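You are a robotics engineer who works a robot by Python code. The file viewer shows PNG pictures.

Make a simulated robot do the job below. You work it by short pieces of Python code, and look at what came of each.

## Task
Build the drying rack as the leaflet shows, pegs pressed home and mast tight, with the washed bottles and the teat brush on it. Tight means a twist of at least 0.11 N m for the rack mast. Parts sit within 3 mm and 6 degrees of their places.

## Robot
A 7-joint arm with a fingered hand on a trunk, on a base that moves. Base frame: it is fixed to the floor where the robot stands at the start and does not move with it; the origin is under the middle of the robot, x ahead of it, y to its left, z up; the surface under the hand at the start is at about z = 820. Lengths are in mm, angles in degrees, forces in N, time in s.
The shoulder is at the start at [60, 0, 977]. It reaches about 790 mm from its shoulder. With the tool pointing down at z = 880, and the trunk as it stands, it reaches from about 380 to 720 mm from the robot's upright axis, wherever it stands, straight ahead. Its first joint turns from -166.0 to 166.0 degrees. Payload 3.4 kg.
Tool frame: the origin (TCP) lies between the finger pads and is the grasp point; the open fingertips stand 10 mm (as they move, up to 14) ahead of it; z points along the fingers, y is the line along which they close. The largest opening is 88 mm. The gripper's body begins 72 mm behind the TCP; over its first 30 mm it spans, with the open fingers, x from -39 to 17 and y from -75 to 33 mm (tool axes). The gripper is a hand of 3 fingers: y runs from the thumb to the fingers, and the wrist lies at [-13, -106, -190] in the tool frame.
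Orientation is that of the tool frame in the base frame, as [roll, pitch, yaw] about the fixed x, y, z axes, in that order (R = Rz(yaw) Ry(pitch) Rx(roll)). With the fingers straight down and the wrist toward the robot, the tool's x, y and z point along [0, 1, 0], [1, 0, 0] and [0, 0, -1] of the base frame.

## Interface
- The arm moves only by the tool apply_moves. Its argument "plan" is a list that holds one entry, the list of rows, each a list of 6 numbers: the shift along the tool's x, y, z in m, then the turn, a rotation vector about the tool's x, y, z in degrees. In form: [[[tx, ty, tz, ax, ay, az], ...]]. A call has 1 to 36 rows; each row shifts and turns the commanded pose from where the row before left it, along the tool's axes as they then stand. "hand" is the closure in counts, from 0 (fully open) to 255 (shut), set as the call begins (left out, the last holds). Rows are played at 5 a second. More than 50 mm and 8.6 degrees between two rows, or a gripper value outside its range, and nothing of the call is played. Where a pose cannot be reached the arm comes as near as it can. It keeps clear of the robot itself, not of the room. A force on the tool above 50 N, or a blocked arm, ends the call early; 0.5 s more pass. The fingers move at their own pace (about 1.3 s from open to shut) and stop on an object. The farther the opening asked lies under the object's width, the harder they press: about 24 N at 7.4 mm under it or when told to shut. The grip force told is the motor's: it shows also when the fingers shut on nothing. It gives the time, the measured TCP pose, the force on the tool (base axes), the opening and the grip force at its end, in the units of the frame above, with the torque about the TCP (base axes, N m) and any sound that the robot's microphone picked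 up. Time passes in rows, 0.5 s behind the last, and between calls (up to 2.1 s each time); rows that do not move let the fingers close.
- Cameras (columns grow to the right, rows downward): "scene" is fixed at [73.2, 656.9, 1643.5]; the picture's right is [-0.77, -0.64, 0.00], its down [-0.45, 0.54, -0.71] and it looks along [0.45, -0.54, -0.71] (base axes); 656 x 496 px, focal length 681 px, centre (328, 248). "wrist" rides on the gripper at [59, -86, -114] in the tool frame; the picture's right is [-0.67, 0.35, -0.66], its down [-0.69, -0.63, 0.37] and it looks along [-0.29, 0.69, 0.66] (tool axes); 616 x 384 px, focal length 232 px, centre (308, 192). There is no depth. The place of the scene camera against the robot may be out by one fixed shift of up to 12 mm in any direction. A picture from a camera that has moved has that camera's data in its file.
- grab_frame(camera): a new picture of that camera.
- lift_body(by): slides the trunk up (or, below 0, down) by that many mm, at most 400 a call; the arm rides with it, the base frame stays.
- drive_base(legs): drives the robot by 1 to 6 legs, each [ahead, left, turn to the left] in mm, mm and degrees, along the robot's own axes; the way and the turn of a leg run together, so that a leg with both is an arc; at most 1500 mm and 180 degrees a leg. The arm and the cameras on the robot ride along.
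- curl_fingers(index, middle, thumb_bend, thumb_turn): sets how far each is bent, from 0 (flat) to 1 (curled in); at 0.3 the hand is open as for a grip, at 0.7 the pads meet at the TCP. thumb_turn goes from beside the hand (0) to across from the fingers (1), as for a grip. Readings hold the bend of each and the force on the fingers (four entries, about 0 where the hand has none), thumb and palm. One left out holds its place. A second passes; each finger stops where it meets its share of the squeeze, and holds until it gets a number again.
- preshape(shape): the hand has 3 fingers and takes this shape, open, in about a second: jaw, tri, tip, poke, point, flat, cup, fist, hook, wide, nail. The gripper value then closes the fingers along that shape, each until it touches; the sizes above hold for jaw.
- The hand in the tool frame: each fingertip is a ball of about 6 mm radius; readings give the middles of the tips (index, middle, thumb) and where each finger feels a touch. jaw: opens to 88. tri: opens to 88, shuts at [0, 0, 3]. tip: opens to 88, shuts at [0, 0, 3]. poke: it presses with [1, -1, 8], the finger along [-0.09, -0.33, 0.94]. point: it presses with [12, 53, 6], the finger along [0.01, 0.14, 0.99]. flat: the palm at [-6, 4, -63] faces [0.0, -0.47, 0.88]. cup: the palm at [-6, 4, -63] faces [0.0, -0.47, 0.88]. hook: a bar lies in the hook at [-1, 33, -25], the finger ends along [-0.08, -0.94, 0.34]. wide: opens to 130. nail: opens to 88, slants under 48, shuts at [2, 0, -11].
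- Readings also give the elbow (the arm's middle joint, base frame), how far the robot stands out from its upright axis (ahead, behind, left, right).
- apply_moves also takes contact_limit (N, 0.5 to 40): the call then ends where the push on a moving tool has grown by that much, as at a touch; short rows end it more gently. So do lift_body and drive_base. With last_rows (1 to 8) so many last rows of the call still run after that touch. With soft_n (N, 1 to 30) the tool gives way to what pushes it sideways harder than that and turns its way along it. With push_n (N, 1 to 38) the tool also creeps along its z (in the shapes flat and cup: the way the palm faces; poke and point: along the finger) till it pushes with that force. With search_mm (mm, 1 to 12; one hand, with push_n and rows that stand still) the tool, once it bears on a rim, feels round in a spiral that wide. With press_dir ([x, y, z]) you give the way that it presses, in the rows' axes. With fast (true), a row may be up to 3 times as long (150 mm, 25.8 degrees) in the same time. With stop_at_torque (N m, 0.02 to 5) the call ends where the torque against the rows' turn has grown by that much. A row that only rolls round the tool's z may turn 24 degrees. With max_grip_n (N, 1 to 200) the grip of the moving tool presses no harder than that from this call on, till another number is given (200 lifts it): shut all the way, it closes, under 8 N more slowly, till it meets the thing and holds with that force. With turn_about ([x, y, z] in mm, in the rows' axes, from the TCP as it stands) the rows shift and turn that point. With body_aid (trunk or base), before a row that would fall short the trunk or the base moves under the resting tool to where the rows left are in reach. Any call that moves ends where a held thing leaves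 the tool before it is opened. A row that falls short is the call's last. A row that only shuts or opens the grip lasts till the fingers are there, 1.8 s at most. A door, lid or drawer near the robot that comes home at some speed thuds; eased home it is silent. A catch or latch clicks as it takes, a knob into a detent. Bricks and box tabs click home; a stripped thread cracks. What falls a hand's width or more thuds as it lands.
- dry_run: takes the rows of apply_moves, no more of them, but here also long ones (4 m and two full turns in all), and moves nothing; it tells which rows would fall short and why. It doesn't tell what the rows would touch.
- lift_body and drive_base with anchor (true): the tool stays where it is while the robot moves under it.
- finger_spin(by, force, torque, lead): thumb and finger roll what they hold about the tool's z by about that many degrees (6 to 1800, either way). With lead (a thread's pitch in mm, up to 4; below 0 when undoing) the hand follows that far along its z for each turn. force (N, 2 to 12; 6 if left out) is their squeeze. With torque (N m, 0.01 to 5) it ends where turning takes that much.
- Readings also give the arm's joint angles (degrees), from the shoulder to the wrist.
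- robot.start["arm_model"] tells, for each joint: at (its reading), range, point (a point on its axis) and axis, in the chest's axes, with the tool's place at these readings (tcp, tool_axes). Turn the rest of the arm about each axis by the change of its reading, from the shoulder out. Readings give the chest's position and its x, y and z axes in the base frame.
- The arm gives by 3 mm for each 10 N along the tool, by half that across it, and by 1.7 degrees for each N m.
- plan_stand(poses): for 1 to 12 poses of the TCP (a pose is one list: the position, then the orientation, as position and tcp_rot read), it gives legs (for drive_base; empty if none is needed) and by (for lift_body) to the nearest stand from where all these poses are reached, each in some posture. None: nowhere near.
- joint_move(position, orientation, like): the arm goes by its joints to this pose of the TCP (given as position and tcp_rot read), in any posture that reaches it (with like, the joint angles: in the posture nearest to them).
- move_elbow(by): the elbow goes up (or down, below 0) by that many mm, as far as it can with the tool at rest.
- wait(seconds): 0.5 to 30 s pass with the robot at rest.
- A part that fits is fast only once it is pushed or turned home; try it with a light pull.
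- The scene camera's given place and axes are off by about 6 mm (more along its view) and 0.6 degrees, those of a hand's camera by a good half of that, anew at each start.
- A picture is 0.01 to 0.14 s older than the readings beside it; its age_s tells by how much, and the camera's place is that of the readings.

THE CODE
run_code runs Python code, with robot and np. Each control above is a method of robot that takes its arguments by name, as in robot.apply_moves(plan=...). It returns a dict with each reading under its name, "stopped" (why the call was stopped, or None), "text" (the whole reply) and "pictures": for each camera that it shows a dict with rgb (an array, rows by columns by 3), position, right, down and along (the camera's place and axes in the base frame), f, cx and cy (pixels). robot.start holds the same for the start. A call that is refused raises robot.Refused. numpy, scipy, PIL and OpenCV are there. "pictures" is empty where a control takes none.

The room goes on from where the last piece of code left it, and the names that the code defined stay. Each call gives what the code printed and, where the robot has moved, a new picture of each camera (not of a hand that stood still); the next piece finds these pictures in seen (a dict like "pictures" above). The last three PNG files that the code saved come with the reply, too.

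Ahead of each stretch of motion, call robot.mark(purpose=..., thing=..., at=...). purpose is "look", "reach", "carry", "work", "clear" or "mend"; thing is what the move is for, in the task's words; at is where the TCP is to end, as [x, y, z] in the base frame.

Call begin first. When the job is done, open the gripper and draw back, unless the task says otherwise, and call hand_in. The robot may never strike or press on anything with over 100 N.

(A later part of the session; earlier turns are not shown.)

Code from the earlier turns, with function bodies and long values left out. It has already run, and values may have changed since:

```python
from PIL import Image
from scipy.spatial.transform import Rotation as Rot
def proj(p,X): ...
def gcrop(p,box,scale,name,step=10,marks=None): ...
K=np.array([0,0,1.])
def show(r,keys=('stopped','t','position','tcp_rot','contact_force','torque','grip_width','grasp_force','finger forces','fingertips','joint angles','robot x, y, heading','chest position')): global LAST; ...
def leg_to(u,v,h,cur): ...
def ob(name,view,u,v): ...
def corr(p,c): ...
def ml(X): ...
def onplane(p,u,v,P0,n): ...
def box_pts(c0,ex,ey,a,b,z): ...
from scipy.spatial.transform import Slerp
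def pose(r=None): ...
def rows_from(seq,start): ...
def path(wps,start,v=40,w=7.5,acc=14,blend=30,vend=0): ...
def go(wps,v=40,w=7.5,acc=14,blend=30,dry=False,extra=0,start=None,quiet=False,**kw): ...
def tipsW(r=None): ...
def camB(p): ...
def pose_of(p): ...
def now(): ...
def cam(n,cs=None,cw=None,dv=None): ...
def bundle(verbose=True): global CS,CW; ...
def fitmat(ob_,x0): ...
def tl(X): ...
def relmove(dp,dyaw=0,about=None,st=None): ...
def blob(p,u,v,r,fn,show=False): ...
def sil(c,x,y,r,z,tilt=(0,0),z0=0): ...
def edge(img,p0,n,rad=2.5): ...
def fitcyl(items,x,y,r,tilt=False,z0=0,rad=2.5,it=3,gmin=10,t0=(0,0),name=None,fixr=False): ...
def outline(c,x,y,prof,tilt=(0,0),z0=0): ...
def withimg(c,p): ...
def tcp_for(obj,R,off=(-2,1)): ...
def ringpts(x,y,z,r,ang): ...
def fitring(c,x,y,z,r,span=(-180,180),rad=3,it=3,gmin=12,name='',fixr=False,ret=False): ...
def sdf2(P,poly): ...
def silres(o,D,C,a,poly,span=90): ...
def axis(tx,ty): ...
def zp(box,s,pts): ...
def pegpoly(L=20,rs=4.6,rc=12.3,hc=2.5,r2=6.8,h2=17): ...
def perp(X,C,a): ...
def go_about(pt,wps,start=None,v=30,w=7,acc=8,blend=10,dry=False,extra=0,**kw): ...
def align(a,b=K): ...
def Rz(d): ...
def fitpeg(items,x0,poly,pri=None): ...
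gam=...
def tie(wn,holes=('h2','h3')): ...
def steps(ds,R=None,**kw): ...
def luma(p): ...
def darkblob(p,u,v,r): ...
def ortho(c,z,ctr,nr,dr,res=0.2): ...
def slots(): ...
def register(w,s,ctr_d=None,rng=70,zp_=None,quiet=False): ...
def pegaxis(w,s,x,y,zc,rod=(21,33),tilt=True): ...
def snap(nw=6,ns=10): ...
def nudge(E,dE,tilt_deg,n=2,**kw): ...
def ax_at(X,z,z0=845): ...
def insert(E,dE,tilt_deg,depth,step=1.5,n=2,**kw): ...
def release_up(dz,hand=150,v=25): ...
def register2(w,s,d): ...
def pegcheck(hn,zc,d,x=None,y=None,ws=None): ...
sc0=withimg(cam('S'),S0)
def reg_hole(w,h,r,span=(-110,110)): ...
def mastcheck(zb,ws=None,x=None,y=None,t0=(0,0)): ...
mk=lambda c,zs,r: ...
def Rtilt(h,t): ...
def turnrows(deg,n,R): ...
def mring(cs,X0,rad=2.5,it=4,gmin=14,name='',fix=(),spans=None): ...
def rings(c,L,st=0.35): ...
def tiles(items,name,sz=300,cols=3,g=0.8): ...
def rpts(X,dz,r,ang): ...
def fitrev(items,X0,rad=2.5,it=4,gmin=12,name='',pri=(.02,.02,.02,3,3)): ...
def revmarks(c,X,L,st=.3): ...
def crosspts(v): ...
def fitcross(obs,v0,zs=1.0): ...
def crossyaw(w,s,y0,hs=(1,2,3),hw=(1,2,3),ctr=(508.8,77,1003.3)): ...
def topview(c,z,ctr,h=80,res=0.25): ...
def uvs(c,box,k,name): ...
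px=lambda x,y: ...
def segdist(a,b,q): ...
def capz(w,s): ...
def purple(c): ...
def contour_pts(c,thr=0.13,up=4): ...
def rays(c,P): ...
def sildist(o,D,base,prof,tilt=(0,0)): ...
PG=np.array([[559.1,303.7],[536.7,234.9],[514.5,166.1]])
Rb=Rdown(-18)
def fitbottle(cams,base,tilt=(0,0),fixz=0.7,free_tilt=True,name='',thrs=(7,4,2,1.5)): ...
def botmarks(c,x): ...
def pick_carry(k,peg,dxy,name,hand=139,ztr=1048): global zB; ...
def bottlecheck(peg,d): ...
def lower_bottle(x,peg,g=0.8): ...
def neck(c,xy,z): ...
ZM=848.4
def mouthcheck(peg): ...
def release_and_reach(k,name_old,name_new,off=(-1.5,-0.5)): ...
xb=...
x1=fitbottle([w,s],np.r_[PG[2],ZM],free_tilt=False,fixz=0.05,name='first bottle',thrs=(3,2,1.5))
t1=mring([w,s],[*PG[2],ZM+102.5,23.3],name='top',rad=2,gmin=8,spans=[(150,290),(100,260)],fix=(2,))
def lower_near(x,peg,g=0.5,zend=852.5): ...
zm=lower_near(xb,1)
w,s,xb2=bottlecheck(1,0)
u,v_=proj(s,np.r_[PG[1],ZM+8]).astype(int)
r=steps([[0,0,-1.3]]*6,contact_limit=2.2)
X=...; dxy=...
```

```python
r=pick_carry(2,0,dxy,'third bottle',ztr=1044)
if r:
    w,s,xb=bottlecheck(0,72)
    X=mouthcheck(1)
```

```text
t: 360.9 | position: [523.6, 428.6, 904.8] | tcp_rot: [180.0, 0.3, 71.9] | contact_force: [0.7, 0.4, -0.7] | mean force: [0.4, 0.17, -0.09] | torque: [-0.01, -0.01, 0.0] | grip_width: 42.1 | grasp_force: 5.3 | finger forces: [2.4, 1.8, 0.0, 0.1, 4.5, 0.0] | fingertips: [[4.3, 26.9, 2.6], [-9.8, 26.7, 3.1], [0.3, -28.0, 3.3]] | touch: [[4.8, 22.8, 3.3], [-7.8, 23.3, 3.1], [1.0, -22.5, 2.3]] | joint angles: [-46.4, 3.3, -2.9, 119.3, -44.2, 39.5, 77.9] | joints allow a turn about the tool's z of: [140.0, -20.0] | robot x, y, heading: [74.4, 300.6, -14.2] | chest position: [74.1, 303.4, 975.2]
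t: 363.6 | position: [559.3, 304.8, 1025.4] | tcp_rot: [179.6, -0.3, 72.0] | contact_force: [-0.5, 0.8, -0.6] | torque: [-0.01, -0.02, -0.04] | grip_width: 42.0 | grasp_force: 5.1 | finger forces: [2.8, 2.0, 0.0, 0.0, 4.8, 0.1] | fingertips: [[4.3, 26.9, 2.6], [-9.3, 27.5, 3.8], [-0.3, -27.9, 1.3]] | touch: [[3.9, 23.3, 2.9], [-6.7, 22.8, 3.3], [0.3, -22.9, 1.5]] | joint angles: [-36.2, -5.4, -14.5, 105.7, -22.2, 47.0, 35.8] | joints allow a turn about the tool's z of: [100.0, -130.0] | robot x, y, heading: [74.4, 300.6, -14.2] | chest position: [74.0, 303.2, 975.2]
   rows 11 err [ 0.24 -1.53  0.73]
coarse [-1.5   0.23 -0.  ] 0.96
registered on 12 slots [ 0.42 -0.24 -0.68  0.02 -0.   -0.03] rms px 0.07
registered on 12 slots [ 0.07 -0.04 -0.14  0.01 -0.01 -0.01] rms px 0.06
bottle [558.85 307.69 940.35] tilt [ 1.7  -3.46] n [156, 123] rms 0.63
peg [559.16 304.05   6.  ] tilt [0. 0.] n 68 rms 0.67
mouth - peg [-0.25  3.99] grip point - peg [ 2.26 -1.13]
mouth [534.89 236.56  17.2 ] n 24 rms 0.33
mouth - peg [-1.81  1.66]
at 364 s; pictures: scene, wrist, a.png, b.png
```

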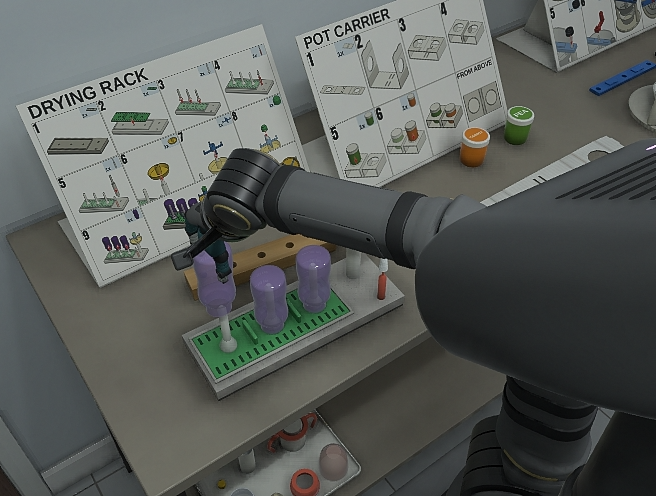

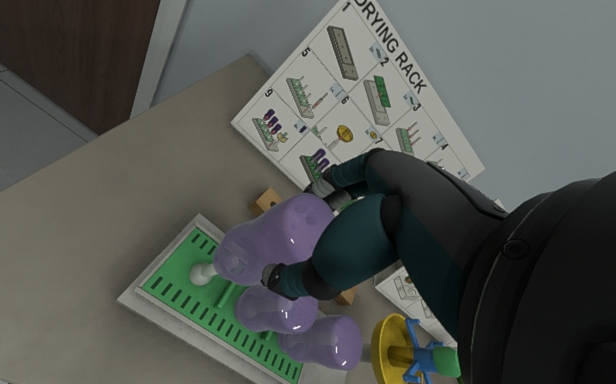

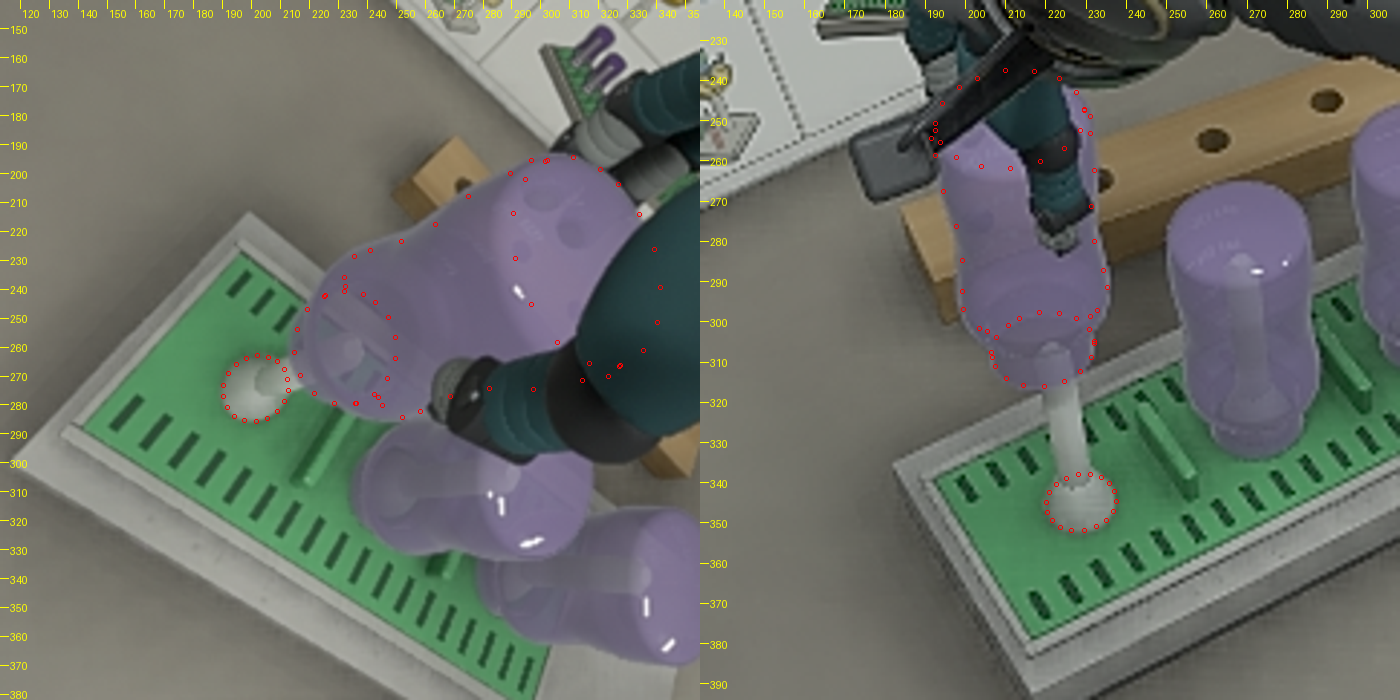

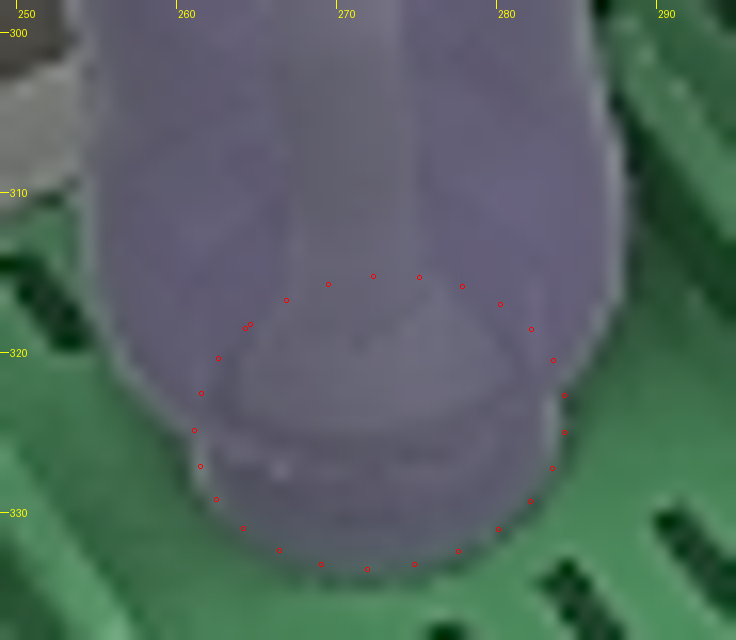

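```python
zm=lower_near(xb,0,g=0.6)
w,s,xb2=bottlecheck(0,72)
X=fitring(s,*PG[0],zm,17.2,span=(-70,70),gmin=6,fixr=True,name='mouth');print(X[:2]-PG[0])
X=fitring(w,*PG[0],zm,17.2,span=(-50,50),gmin=6,fixr=True,name='mouth, wrist');print(X[:2]-PG[0])
u,v_=proj(s,np.r_[PG[0],ZM+8]).astype(int)
gcrop(gam(s,0.8),(u-23,v_-22,u+23,v_+18),16,'b.png',marks=neck(s,PG[0],zm))
```

```text
t: 367.6 | position: [558.2, 305.7, 936.8] | tcp_rot: [178.3, 1.4, 71.9] | contact_force: [0.2, -0.1, 0.3] | torque: [-0.01, -0.04, 0.0] | grip_width: 42.0 | grasp_force: 5.3 | finger forces: [2.8, 2.2, 0.0, 0.0, 4.8, 0.0] | fingertips: [[4.3, 26.9, 2.6], [-9.3, 27.5, 3.8], [-0.3, -27.9, 1.3]] | touch: [[3.6, 23.4, 1.8], [-7.6, 22.2, 3.2], [-0.6, -22.9, 1.9]] | joint angles: [-34.5, -1.6, -12.3, 118.9, -34.0, 31.7, 49.8] | joints allow a turn about the tool's z of: [130.0, -10.0] | robot x, y, heading: [74.4, 300.6, -14.2] | chest position: [74.1, 303.3, 975.2]
moved [ -1.28   0.35 -88.69] asked [-1.56 -0.31] mouth z 851.6581374230625
coarse [-1.5   0.23 -0.  ] 0.97
registered on 10 slots [ 0.16 -0.12 -0.33  0.    0.01  0.02] rms px 0.06
registered on 10 slots [ 0.04  0.02 -0.05  0.01  0.    0.01] rms px 0.06
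bottle [559.41 303.76 852.19] tilt [-0.46 -0.  ] n [154, 96] rms 0.50
peg [552.75 308.43   6.  ] tilt [0. 0.] n 12 rms 0.97
mouth - peg [0.31 0.06] grip point - peg [-0.37  0.06]
mouth [557.88 306.03  17.2 ] n 24 rms 0.36
[-1.22  2.33]
mouth, wrist [558.44 305.78  17.2 ] n 17 rms 0.09
[-0.66  2.08]
at 368 s; pictures: scene, wrist, a.png, b.png
```

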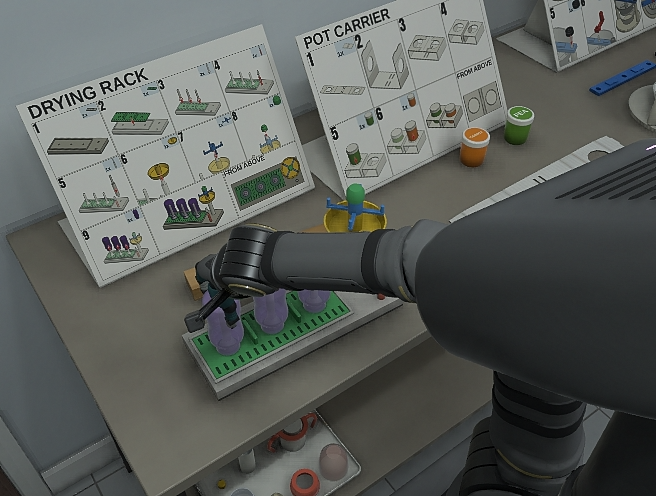

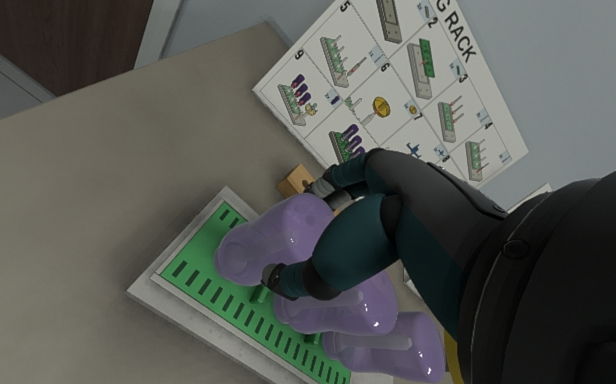

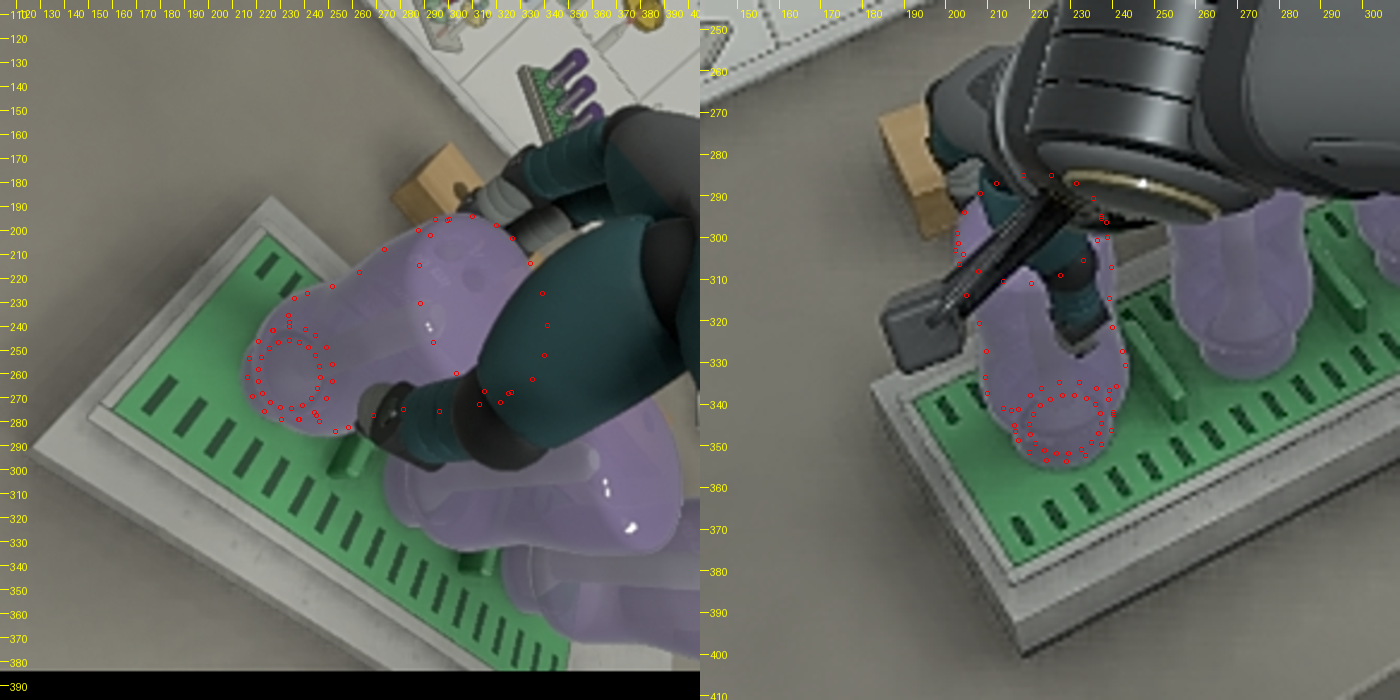

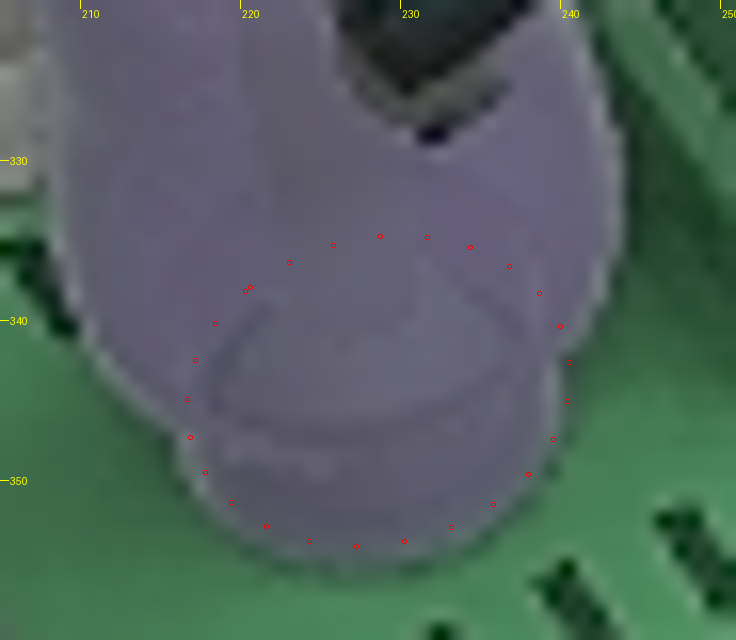

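```python
r=steps([[0,-0.3,-1.3]]+[[0,0,-1.3]]*5,contact_limit=2.2)
if 'stopped in row' in r['text']:
    st=now();p,R=st
    end=np.array([552,312,1105.])
    robot.mark(purpose='clear',thing='third bottle',at=list(map(float,end)))
    seq=[(p,R)]*2+path([(p+K*70,R),(end,Rb)],st,v=32,acc=9,blend=20)
    txt=robot.dry_run(plan=[rows_from(seq,st)])['text'];print(txt)
    if 'every row' in txt:
        r=robot.apply_moves(plan=[rows_from(seq,st)],hand=20);show(r)
        w,s,_=snap()
        gcrop(gam(s,0.8),(170,165,420,410),5,'a.png')
        Image.fromarray(gam(w,0.8)['rgb']).resize((1232,768),Image.BICUBIC).save('b.png')
```

```text
t: 369.0 | position: [556.8, 305.3, 935.2] | tcp_rot: [178.3, 1.2, 71.8] | contact_force: [0.0, 1.0, 2.0] | torque: [0.04, 0.05, 0.0] | grip_width: 41.5 | grasp_force: 5.1 | finger forces: [2.4, 3.0, 0.1, 0.1, 5.4, 0.1] | fingertips: [[4.3, 26.9, 2.6], [-8.9, 25.7, 3.0], [-0.2, -27.3, 2.5]] | touch: [[5.0, 23.5, 3.4], [-7.0, 23.3, 2.6], [-0.3, -23.2, 2.8]] | joint angles: [-34.3, -1.3, -12.3, 119.1, -34.0, 31.4, 49.9] | joints allow a turn about the tool's z of: [130.0, -10.0] | robot x, y, heading: [74.4, 300.6, -14.2] | chest position: [73.9, 303.3, 975.2] | stopped in row 4: the force on the tool changed by as much as was asked; the commanded pose now lies on the row's line, as far along as the tool got
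every row is in reach
fingertips at the last pose, as now bent (base frame): [[580.0, 310.0, 1101.0], [574.0, 297.0, 1101.0], [526.0, 322.0, 1101.0]]
t: 372.6 | position: [552.4, 313.3, 1103.4] | tcp_rot: [179.9, 0.2, 72.1] | contact_force: [0.1, 0.9, 1.0] | torque: [-0.04, -0.02, 0.0] | grip_width: 80.3 | grasp_force: 0.1 | finger forces: [0.0, 0.0, 0.1, 0.0, 0.0, 0.0] | fingertips: [[5.2, 46.6, 2.8], [-8.7, 46.1, 4.0], [-0.9, -46.7, 2.0]] | joint angles: [-35.0, -5.4, -11.5, 91.3, -19.6, 61.3, 31.4] | joints allow a turn about the tool's z of: [80.0, -110.0] | robot x, y, heading: [74.4, 300.6, -14.2] | chest position: [74.0, 303.3, 975.2]
at 373 s; pictures: scene, wrist, a.png, b.png
```

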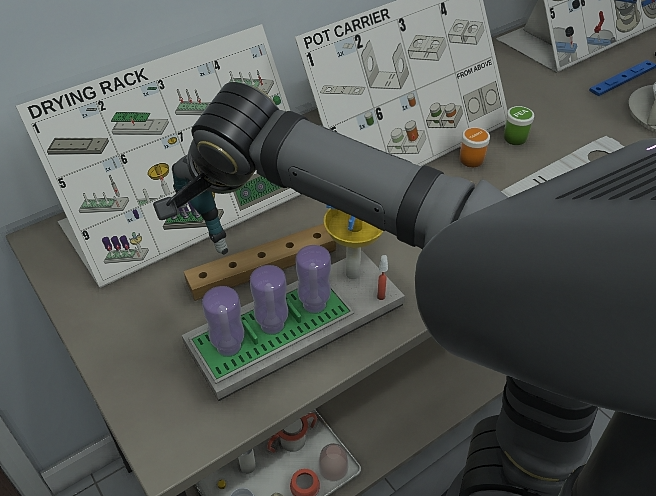

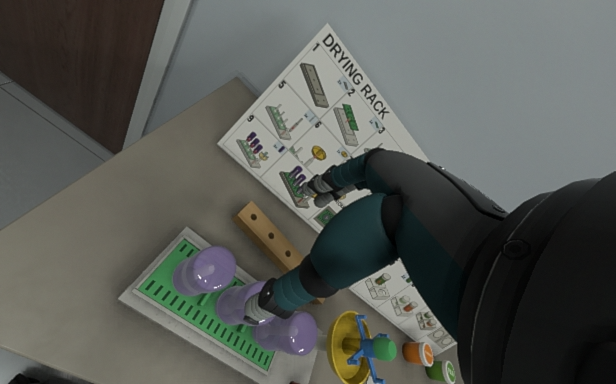

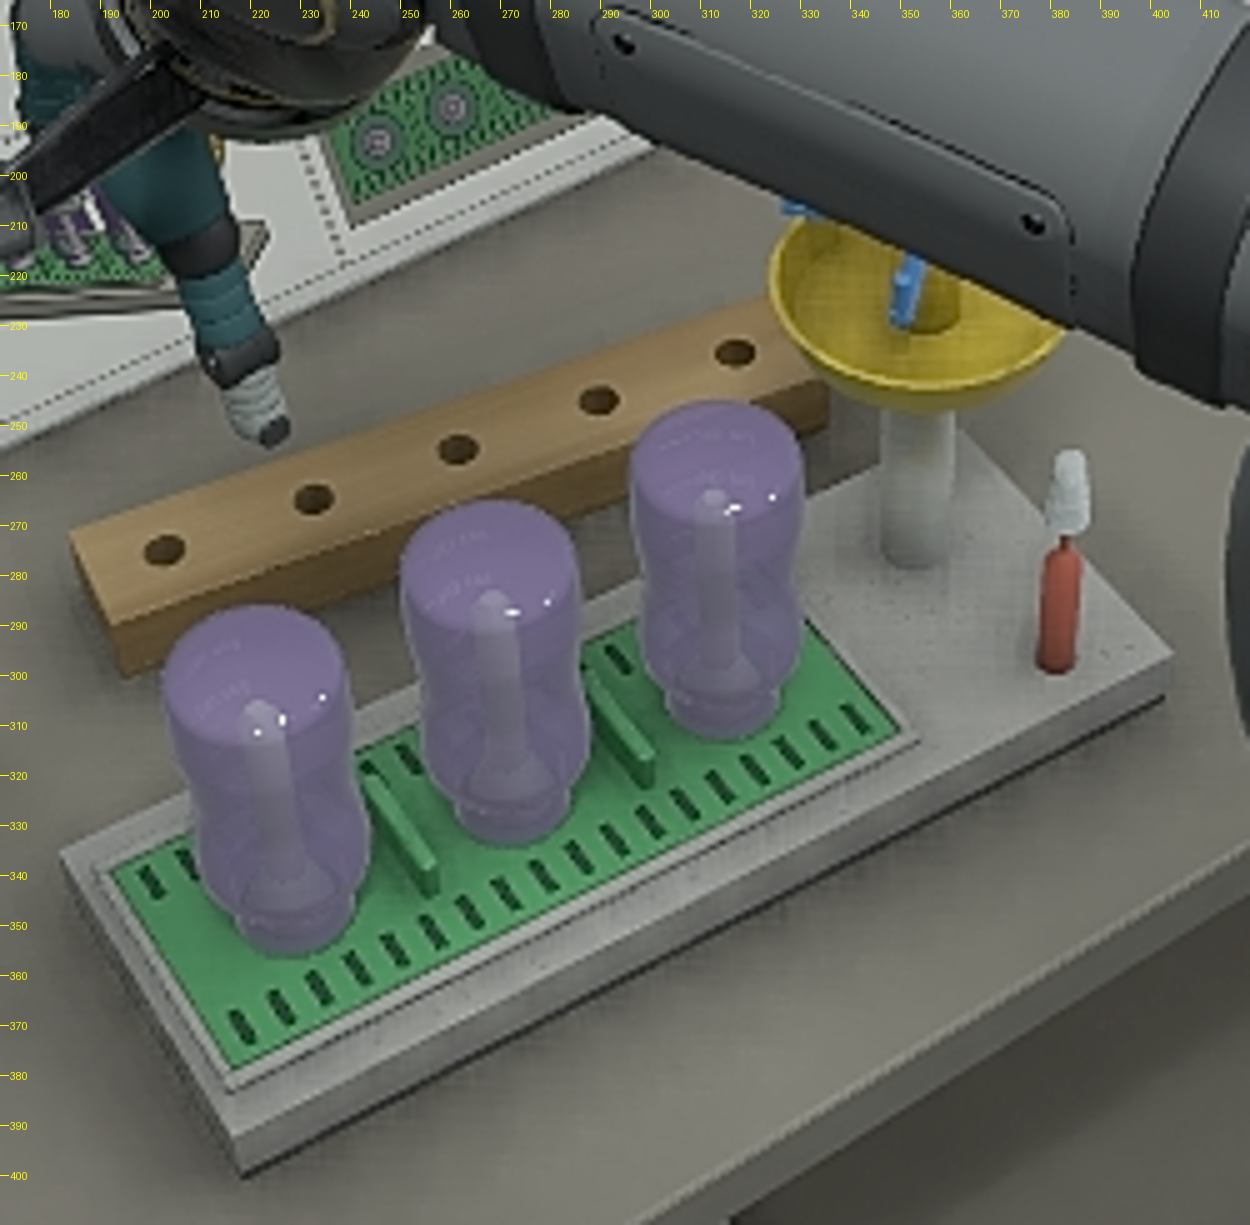

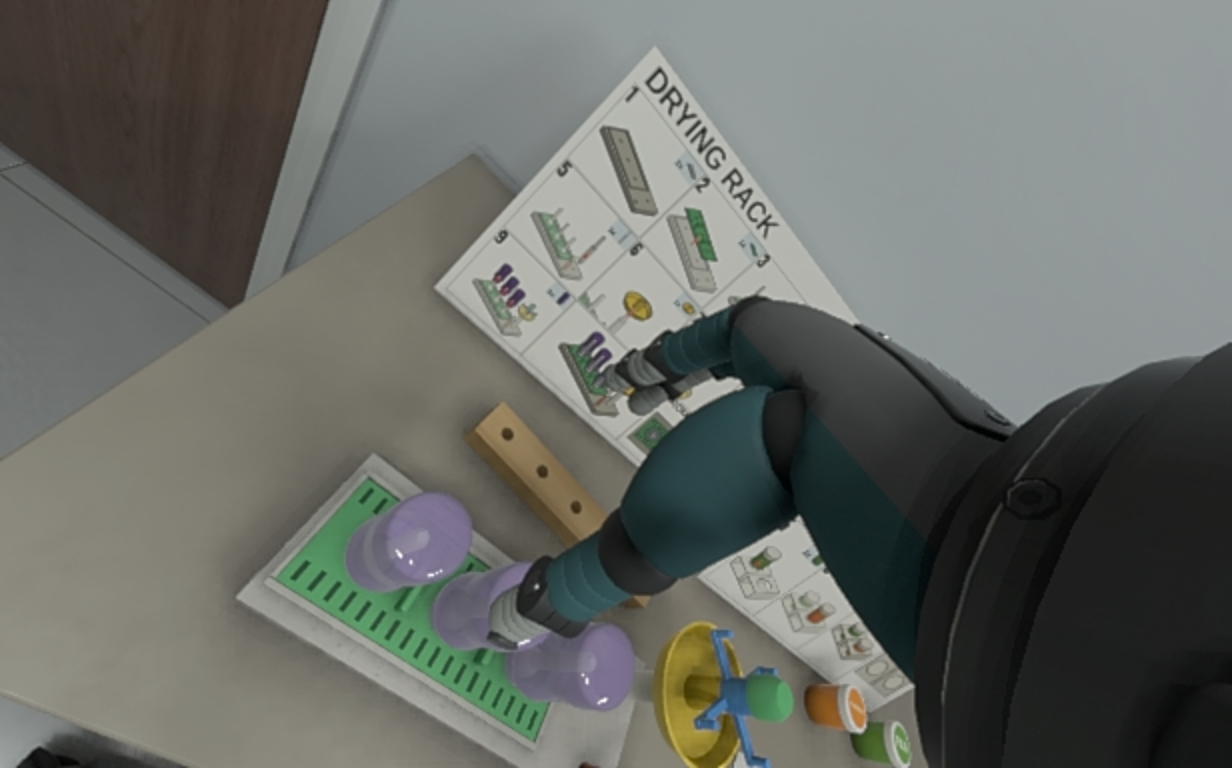

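```python
w=register2(w,s,72)
for k in range(3):
    x=fitbottle([w,s],np.r_[PG[k],ZM],fixz=0.05,free_tilt=False,name='bottle on peg %d'%k,thrs=(3,2,1.5));print('   off',x[:2]-PG[k])
    x=fitbottle([w,s],np.r_[PG[k],ZM],fixz=3,name='   free',thrs=(3,2,1.5))
print('cross yaw',crossyaw(w,w,27)[0])
gcrop(gam(w,0.8),(315,295,410,384),9,'a.png',marks=list(proj(w,crosspts(np.array([508.8,77,1003.3,0,0,27.3,-6.4])))))
o=np.hstack([sc0['rgb'],s['rgb']]);Image.fromarray(o).save('b.png')
```

```text
coarse [-1.35  0.7   0.  ] 0.96
registered on 10 slots [ 0.12  0.01 -0.05  0.01 -0.   -0.03] rms px 0.05
registered on 10 slots [ 0.01 -0.01 -0.04  0.01 -0.   -0.01] rms px 0.05
bottle on peg 0 [559.54 303.09 848.4 ] tilt [-0.  0.] n [112, 117] rms 0.60
   off [ 0.44 -0.61]
   free [560.97 302.2  848.78] tilt [-1.19  0.79] n [114, 132] rms 0.61
bottle on peg 1 [537.87 233.67 848.4 ] tilt [-0.  0.] n [64, 126] rms 0.72
   off [ 1.17 -1.23]
   free [538.44 233.13 849.62] tilt [-1.34  1.41] n [67, 129] rms 0.57
bottle on peg 2 [514.31 164.52 848.4 ] tilt [-0.  0.] n [87, 111] rms 0.56
   off [-0.19 -1.58]
   free [515.77 162.94 849.  ] tilt [-1.22  1.49] n [98, 123] rms 0.44
cross yaw 27.884166514992582
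at 373 s; pictures: a.png, b.png
```

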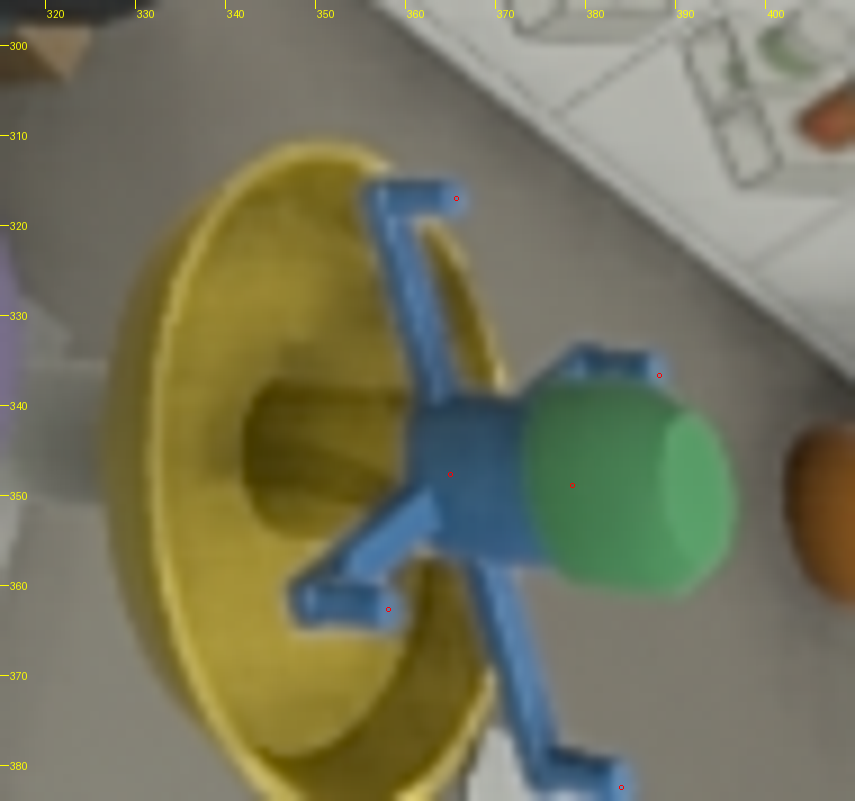

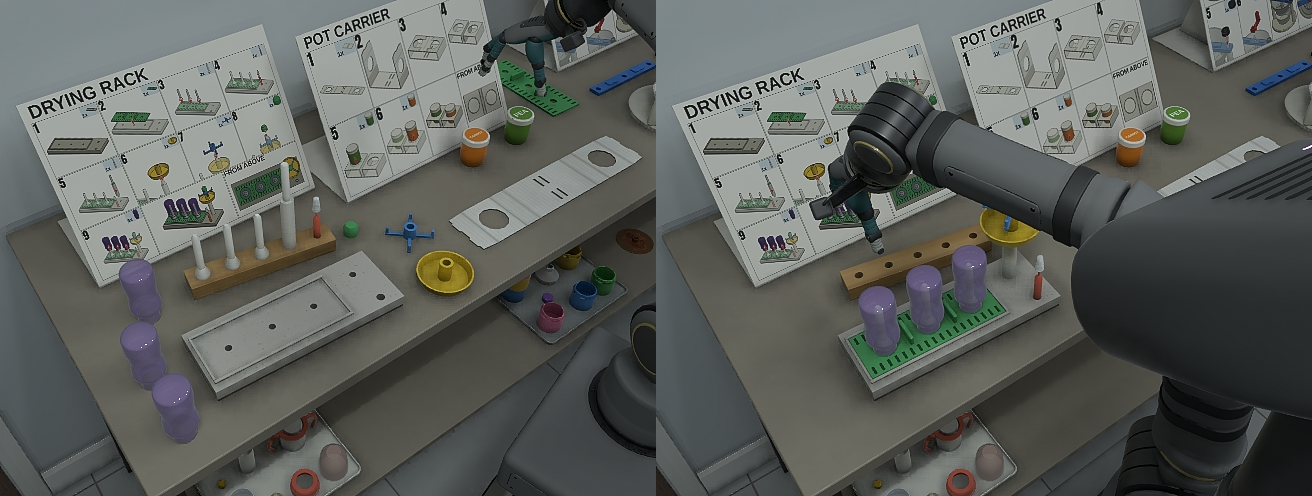

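Request:
hand_in()

```text
Handed in.
```

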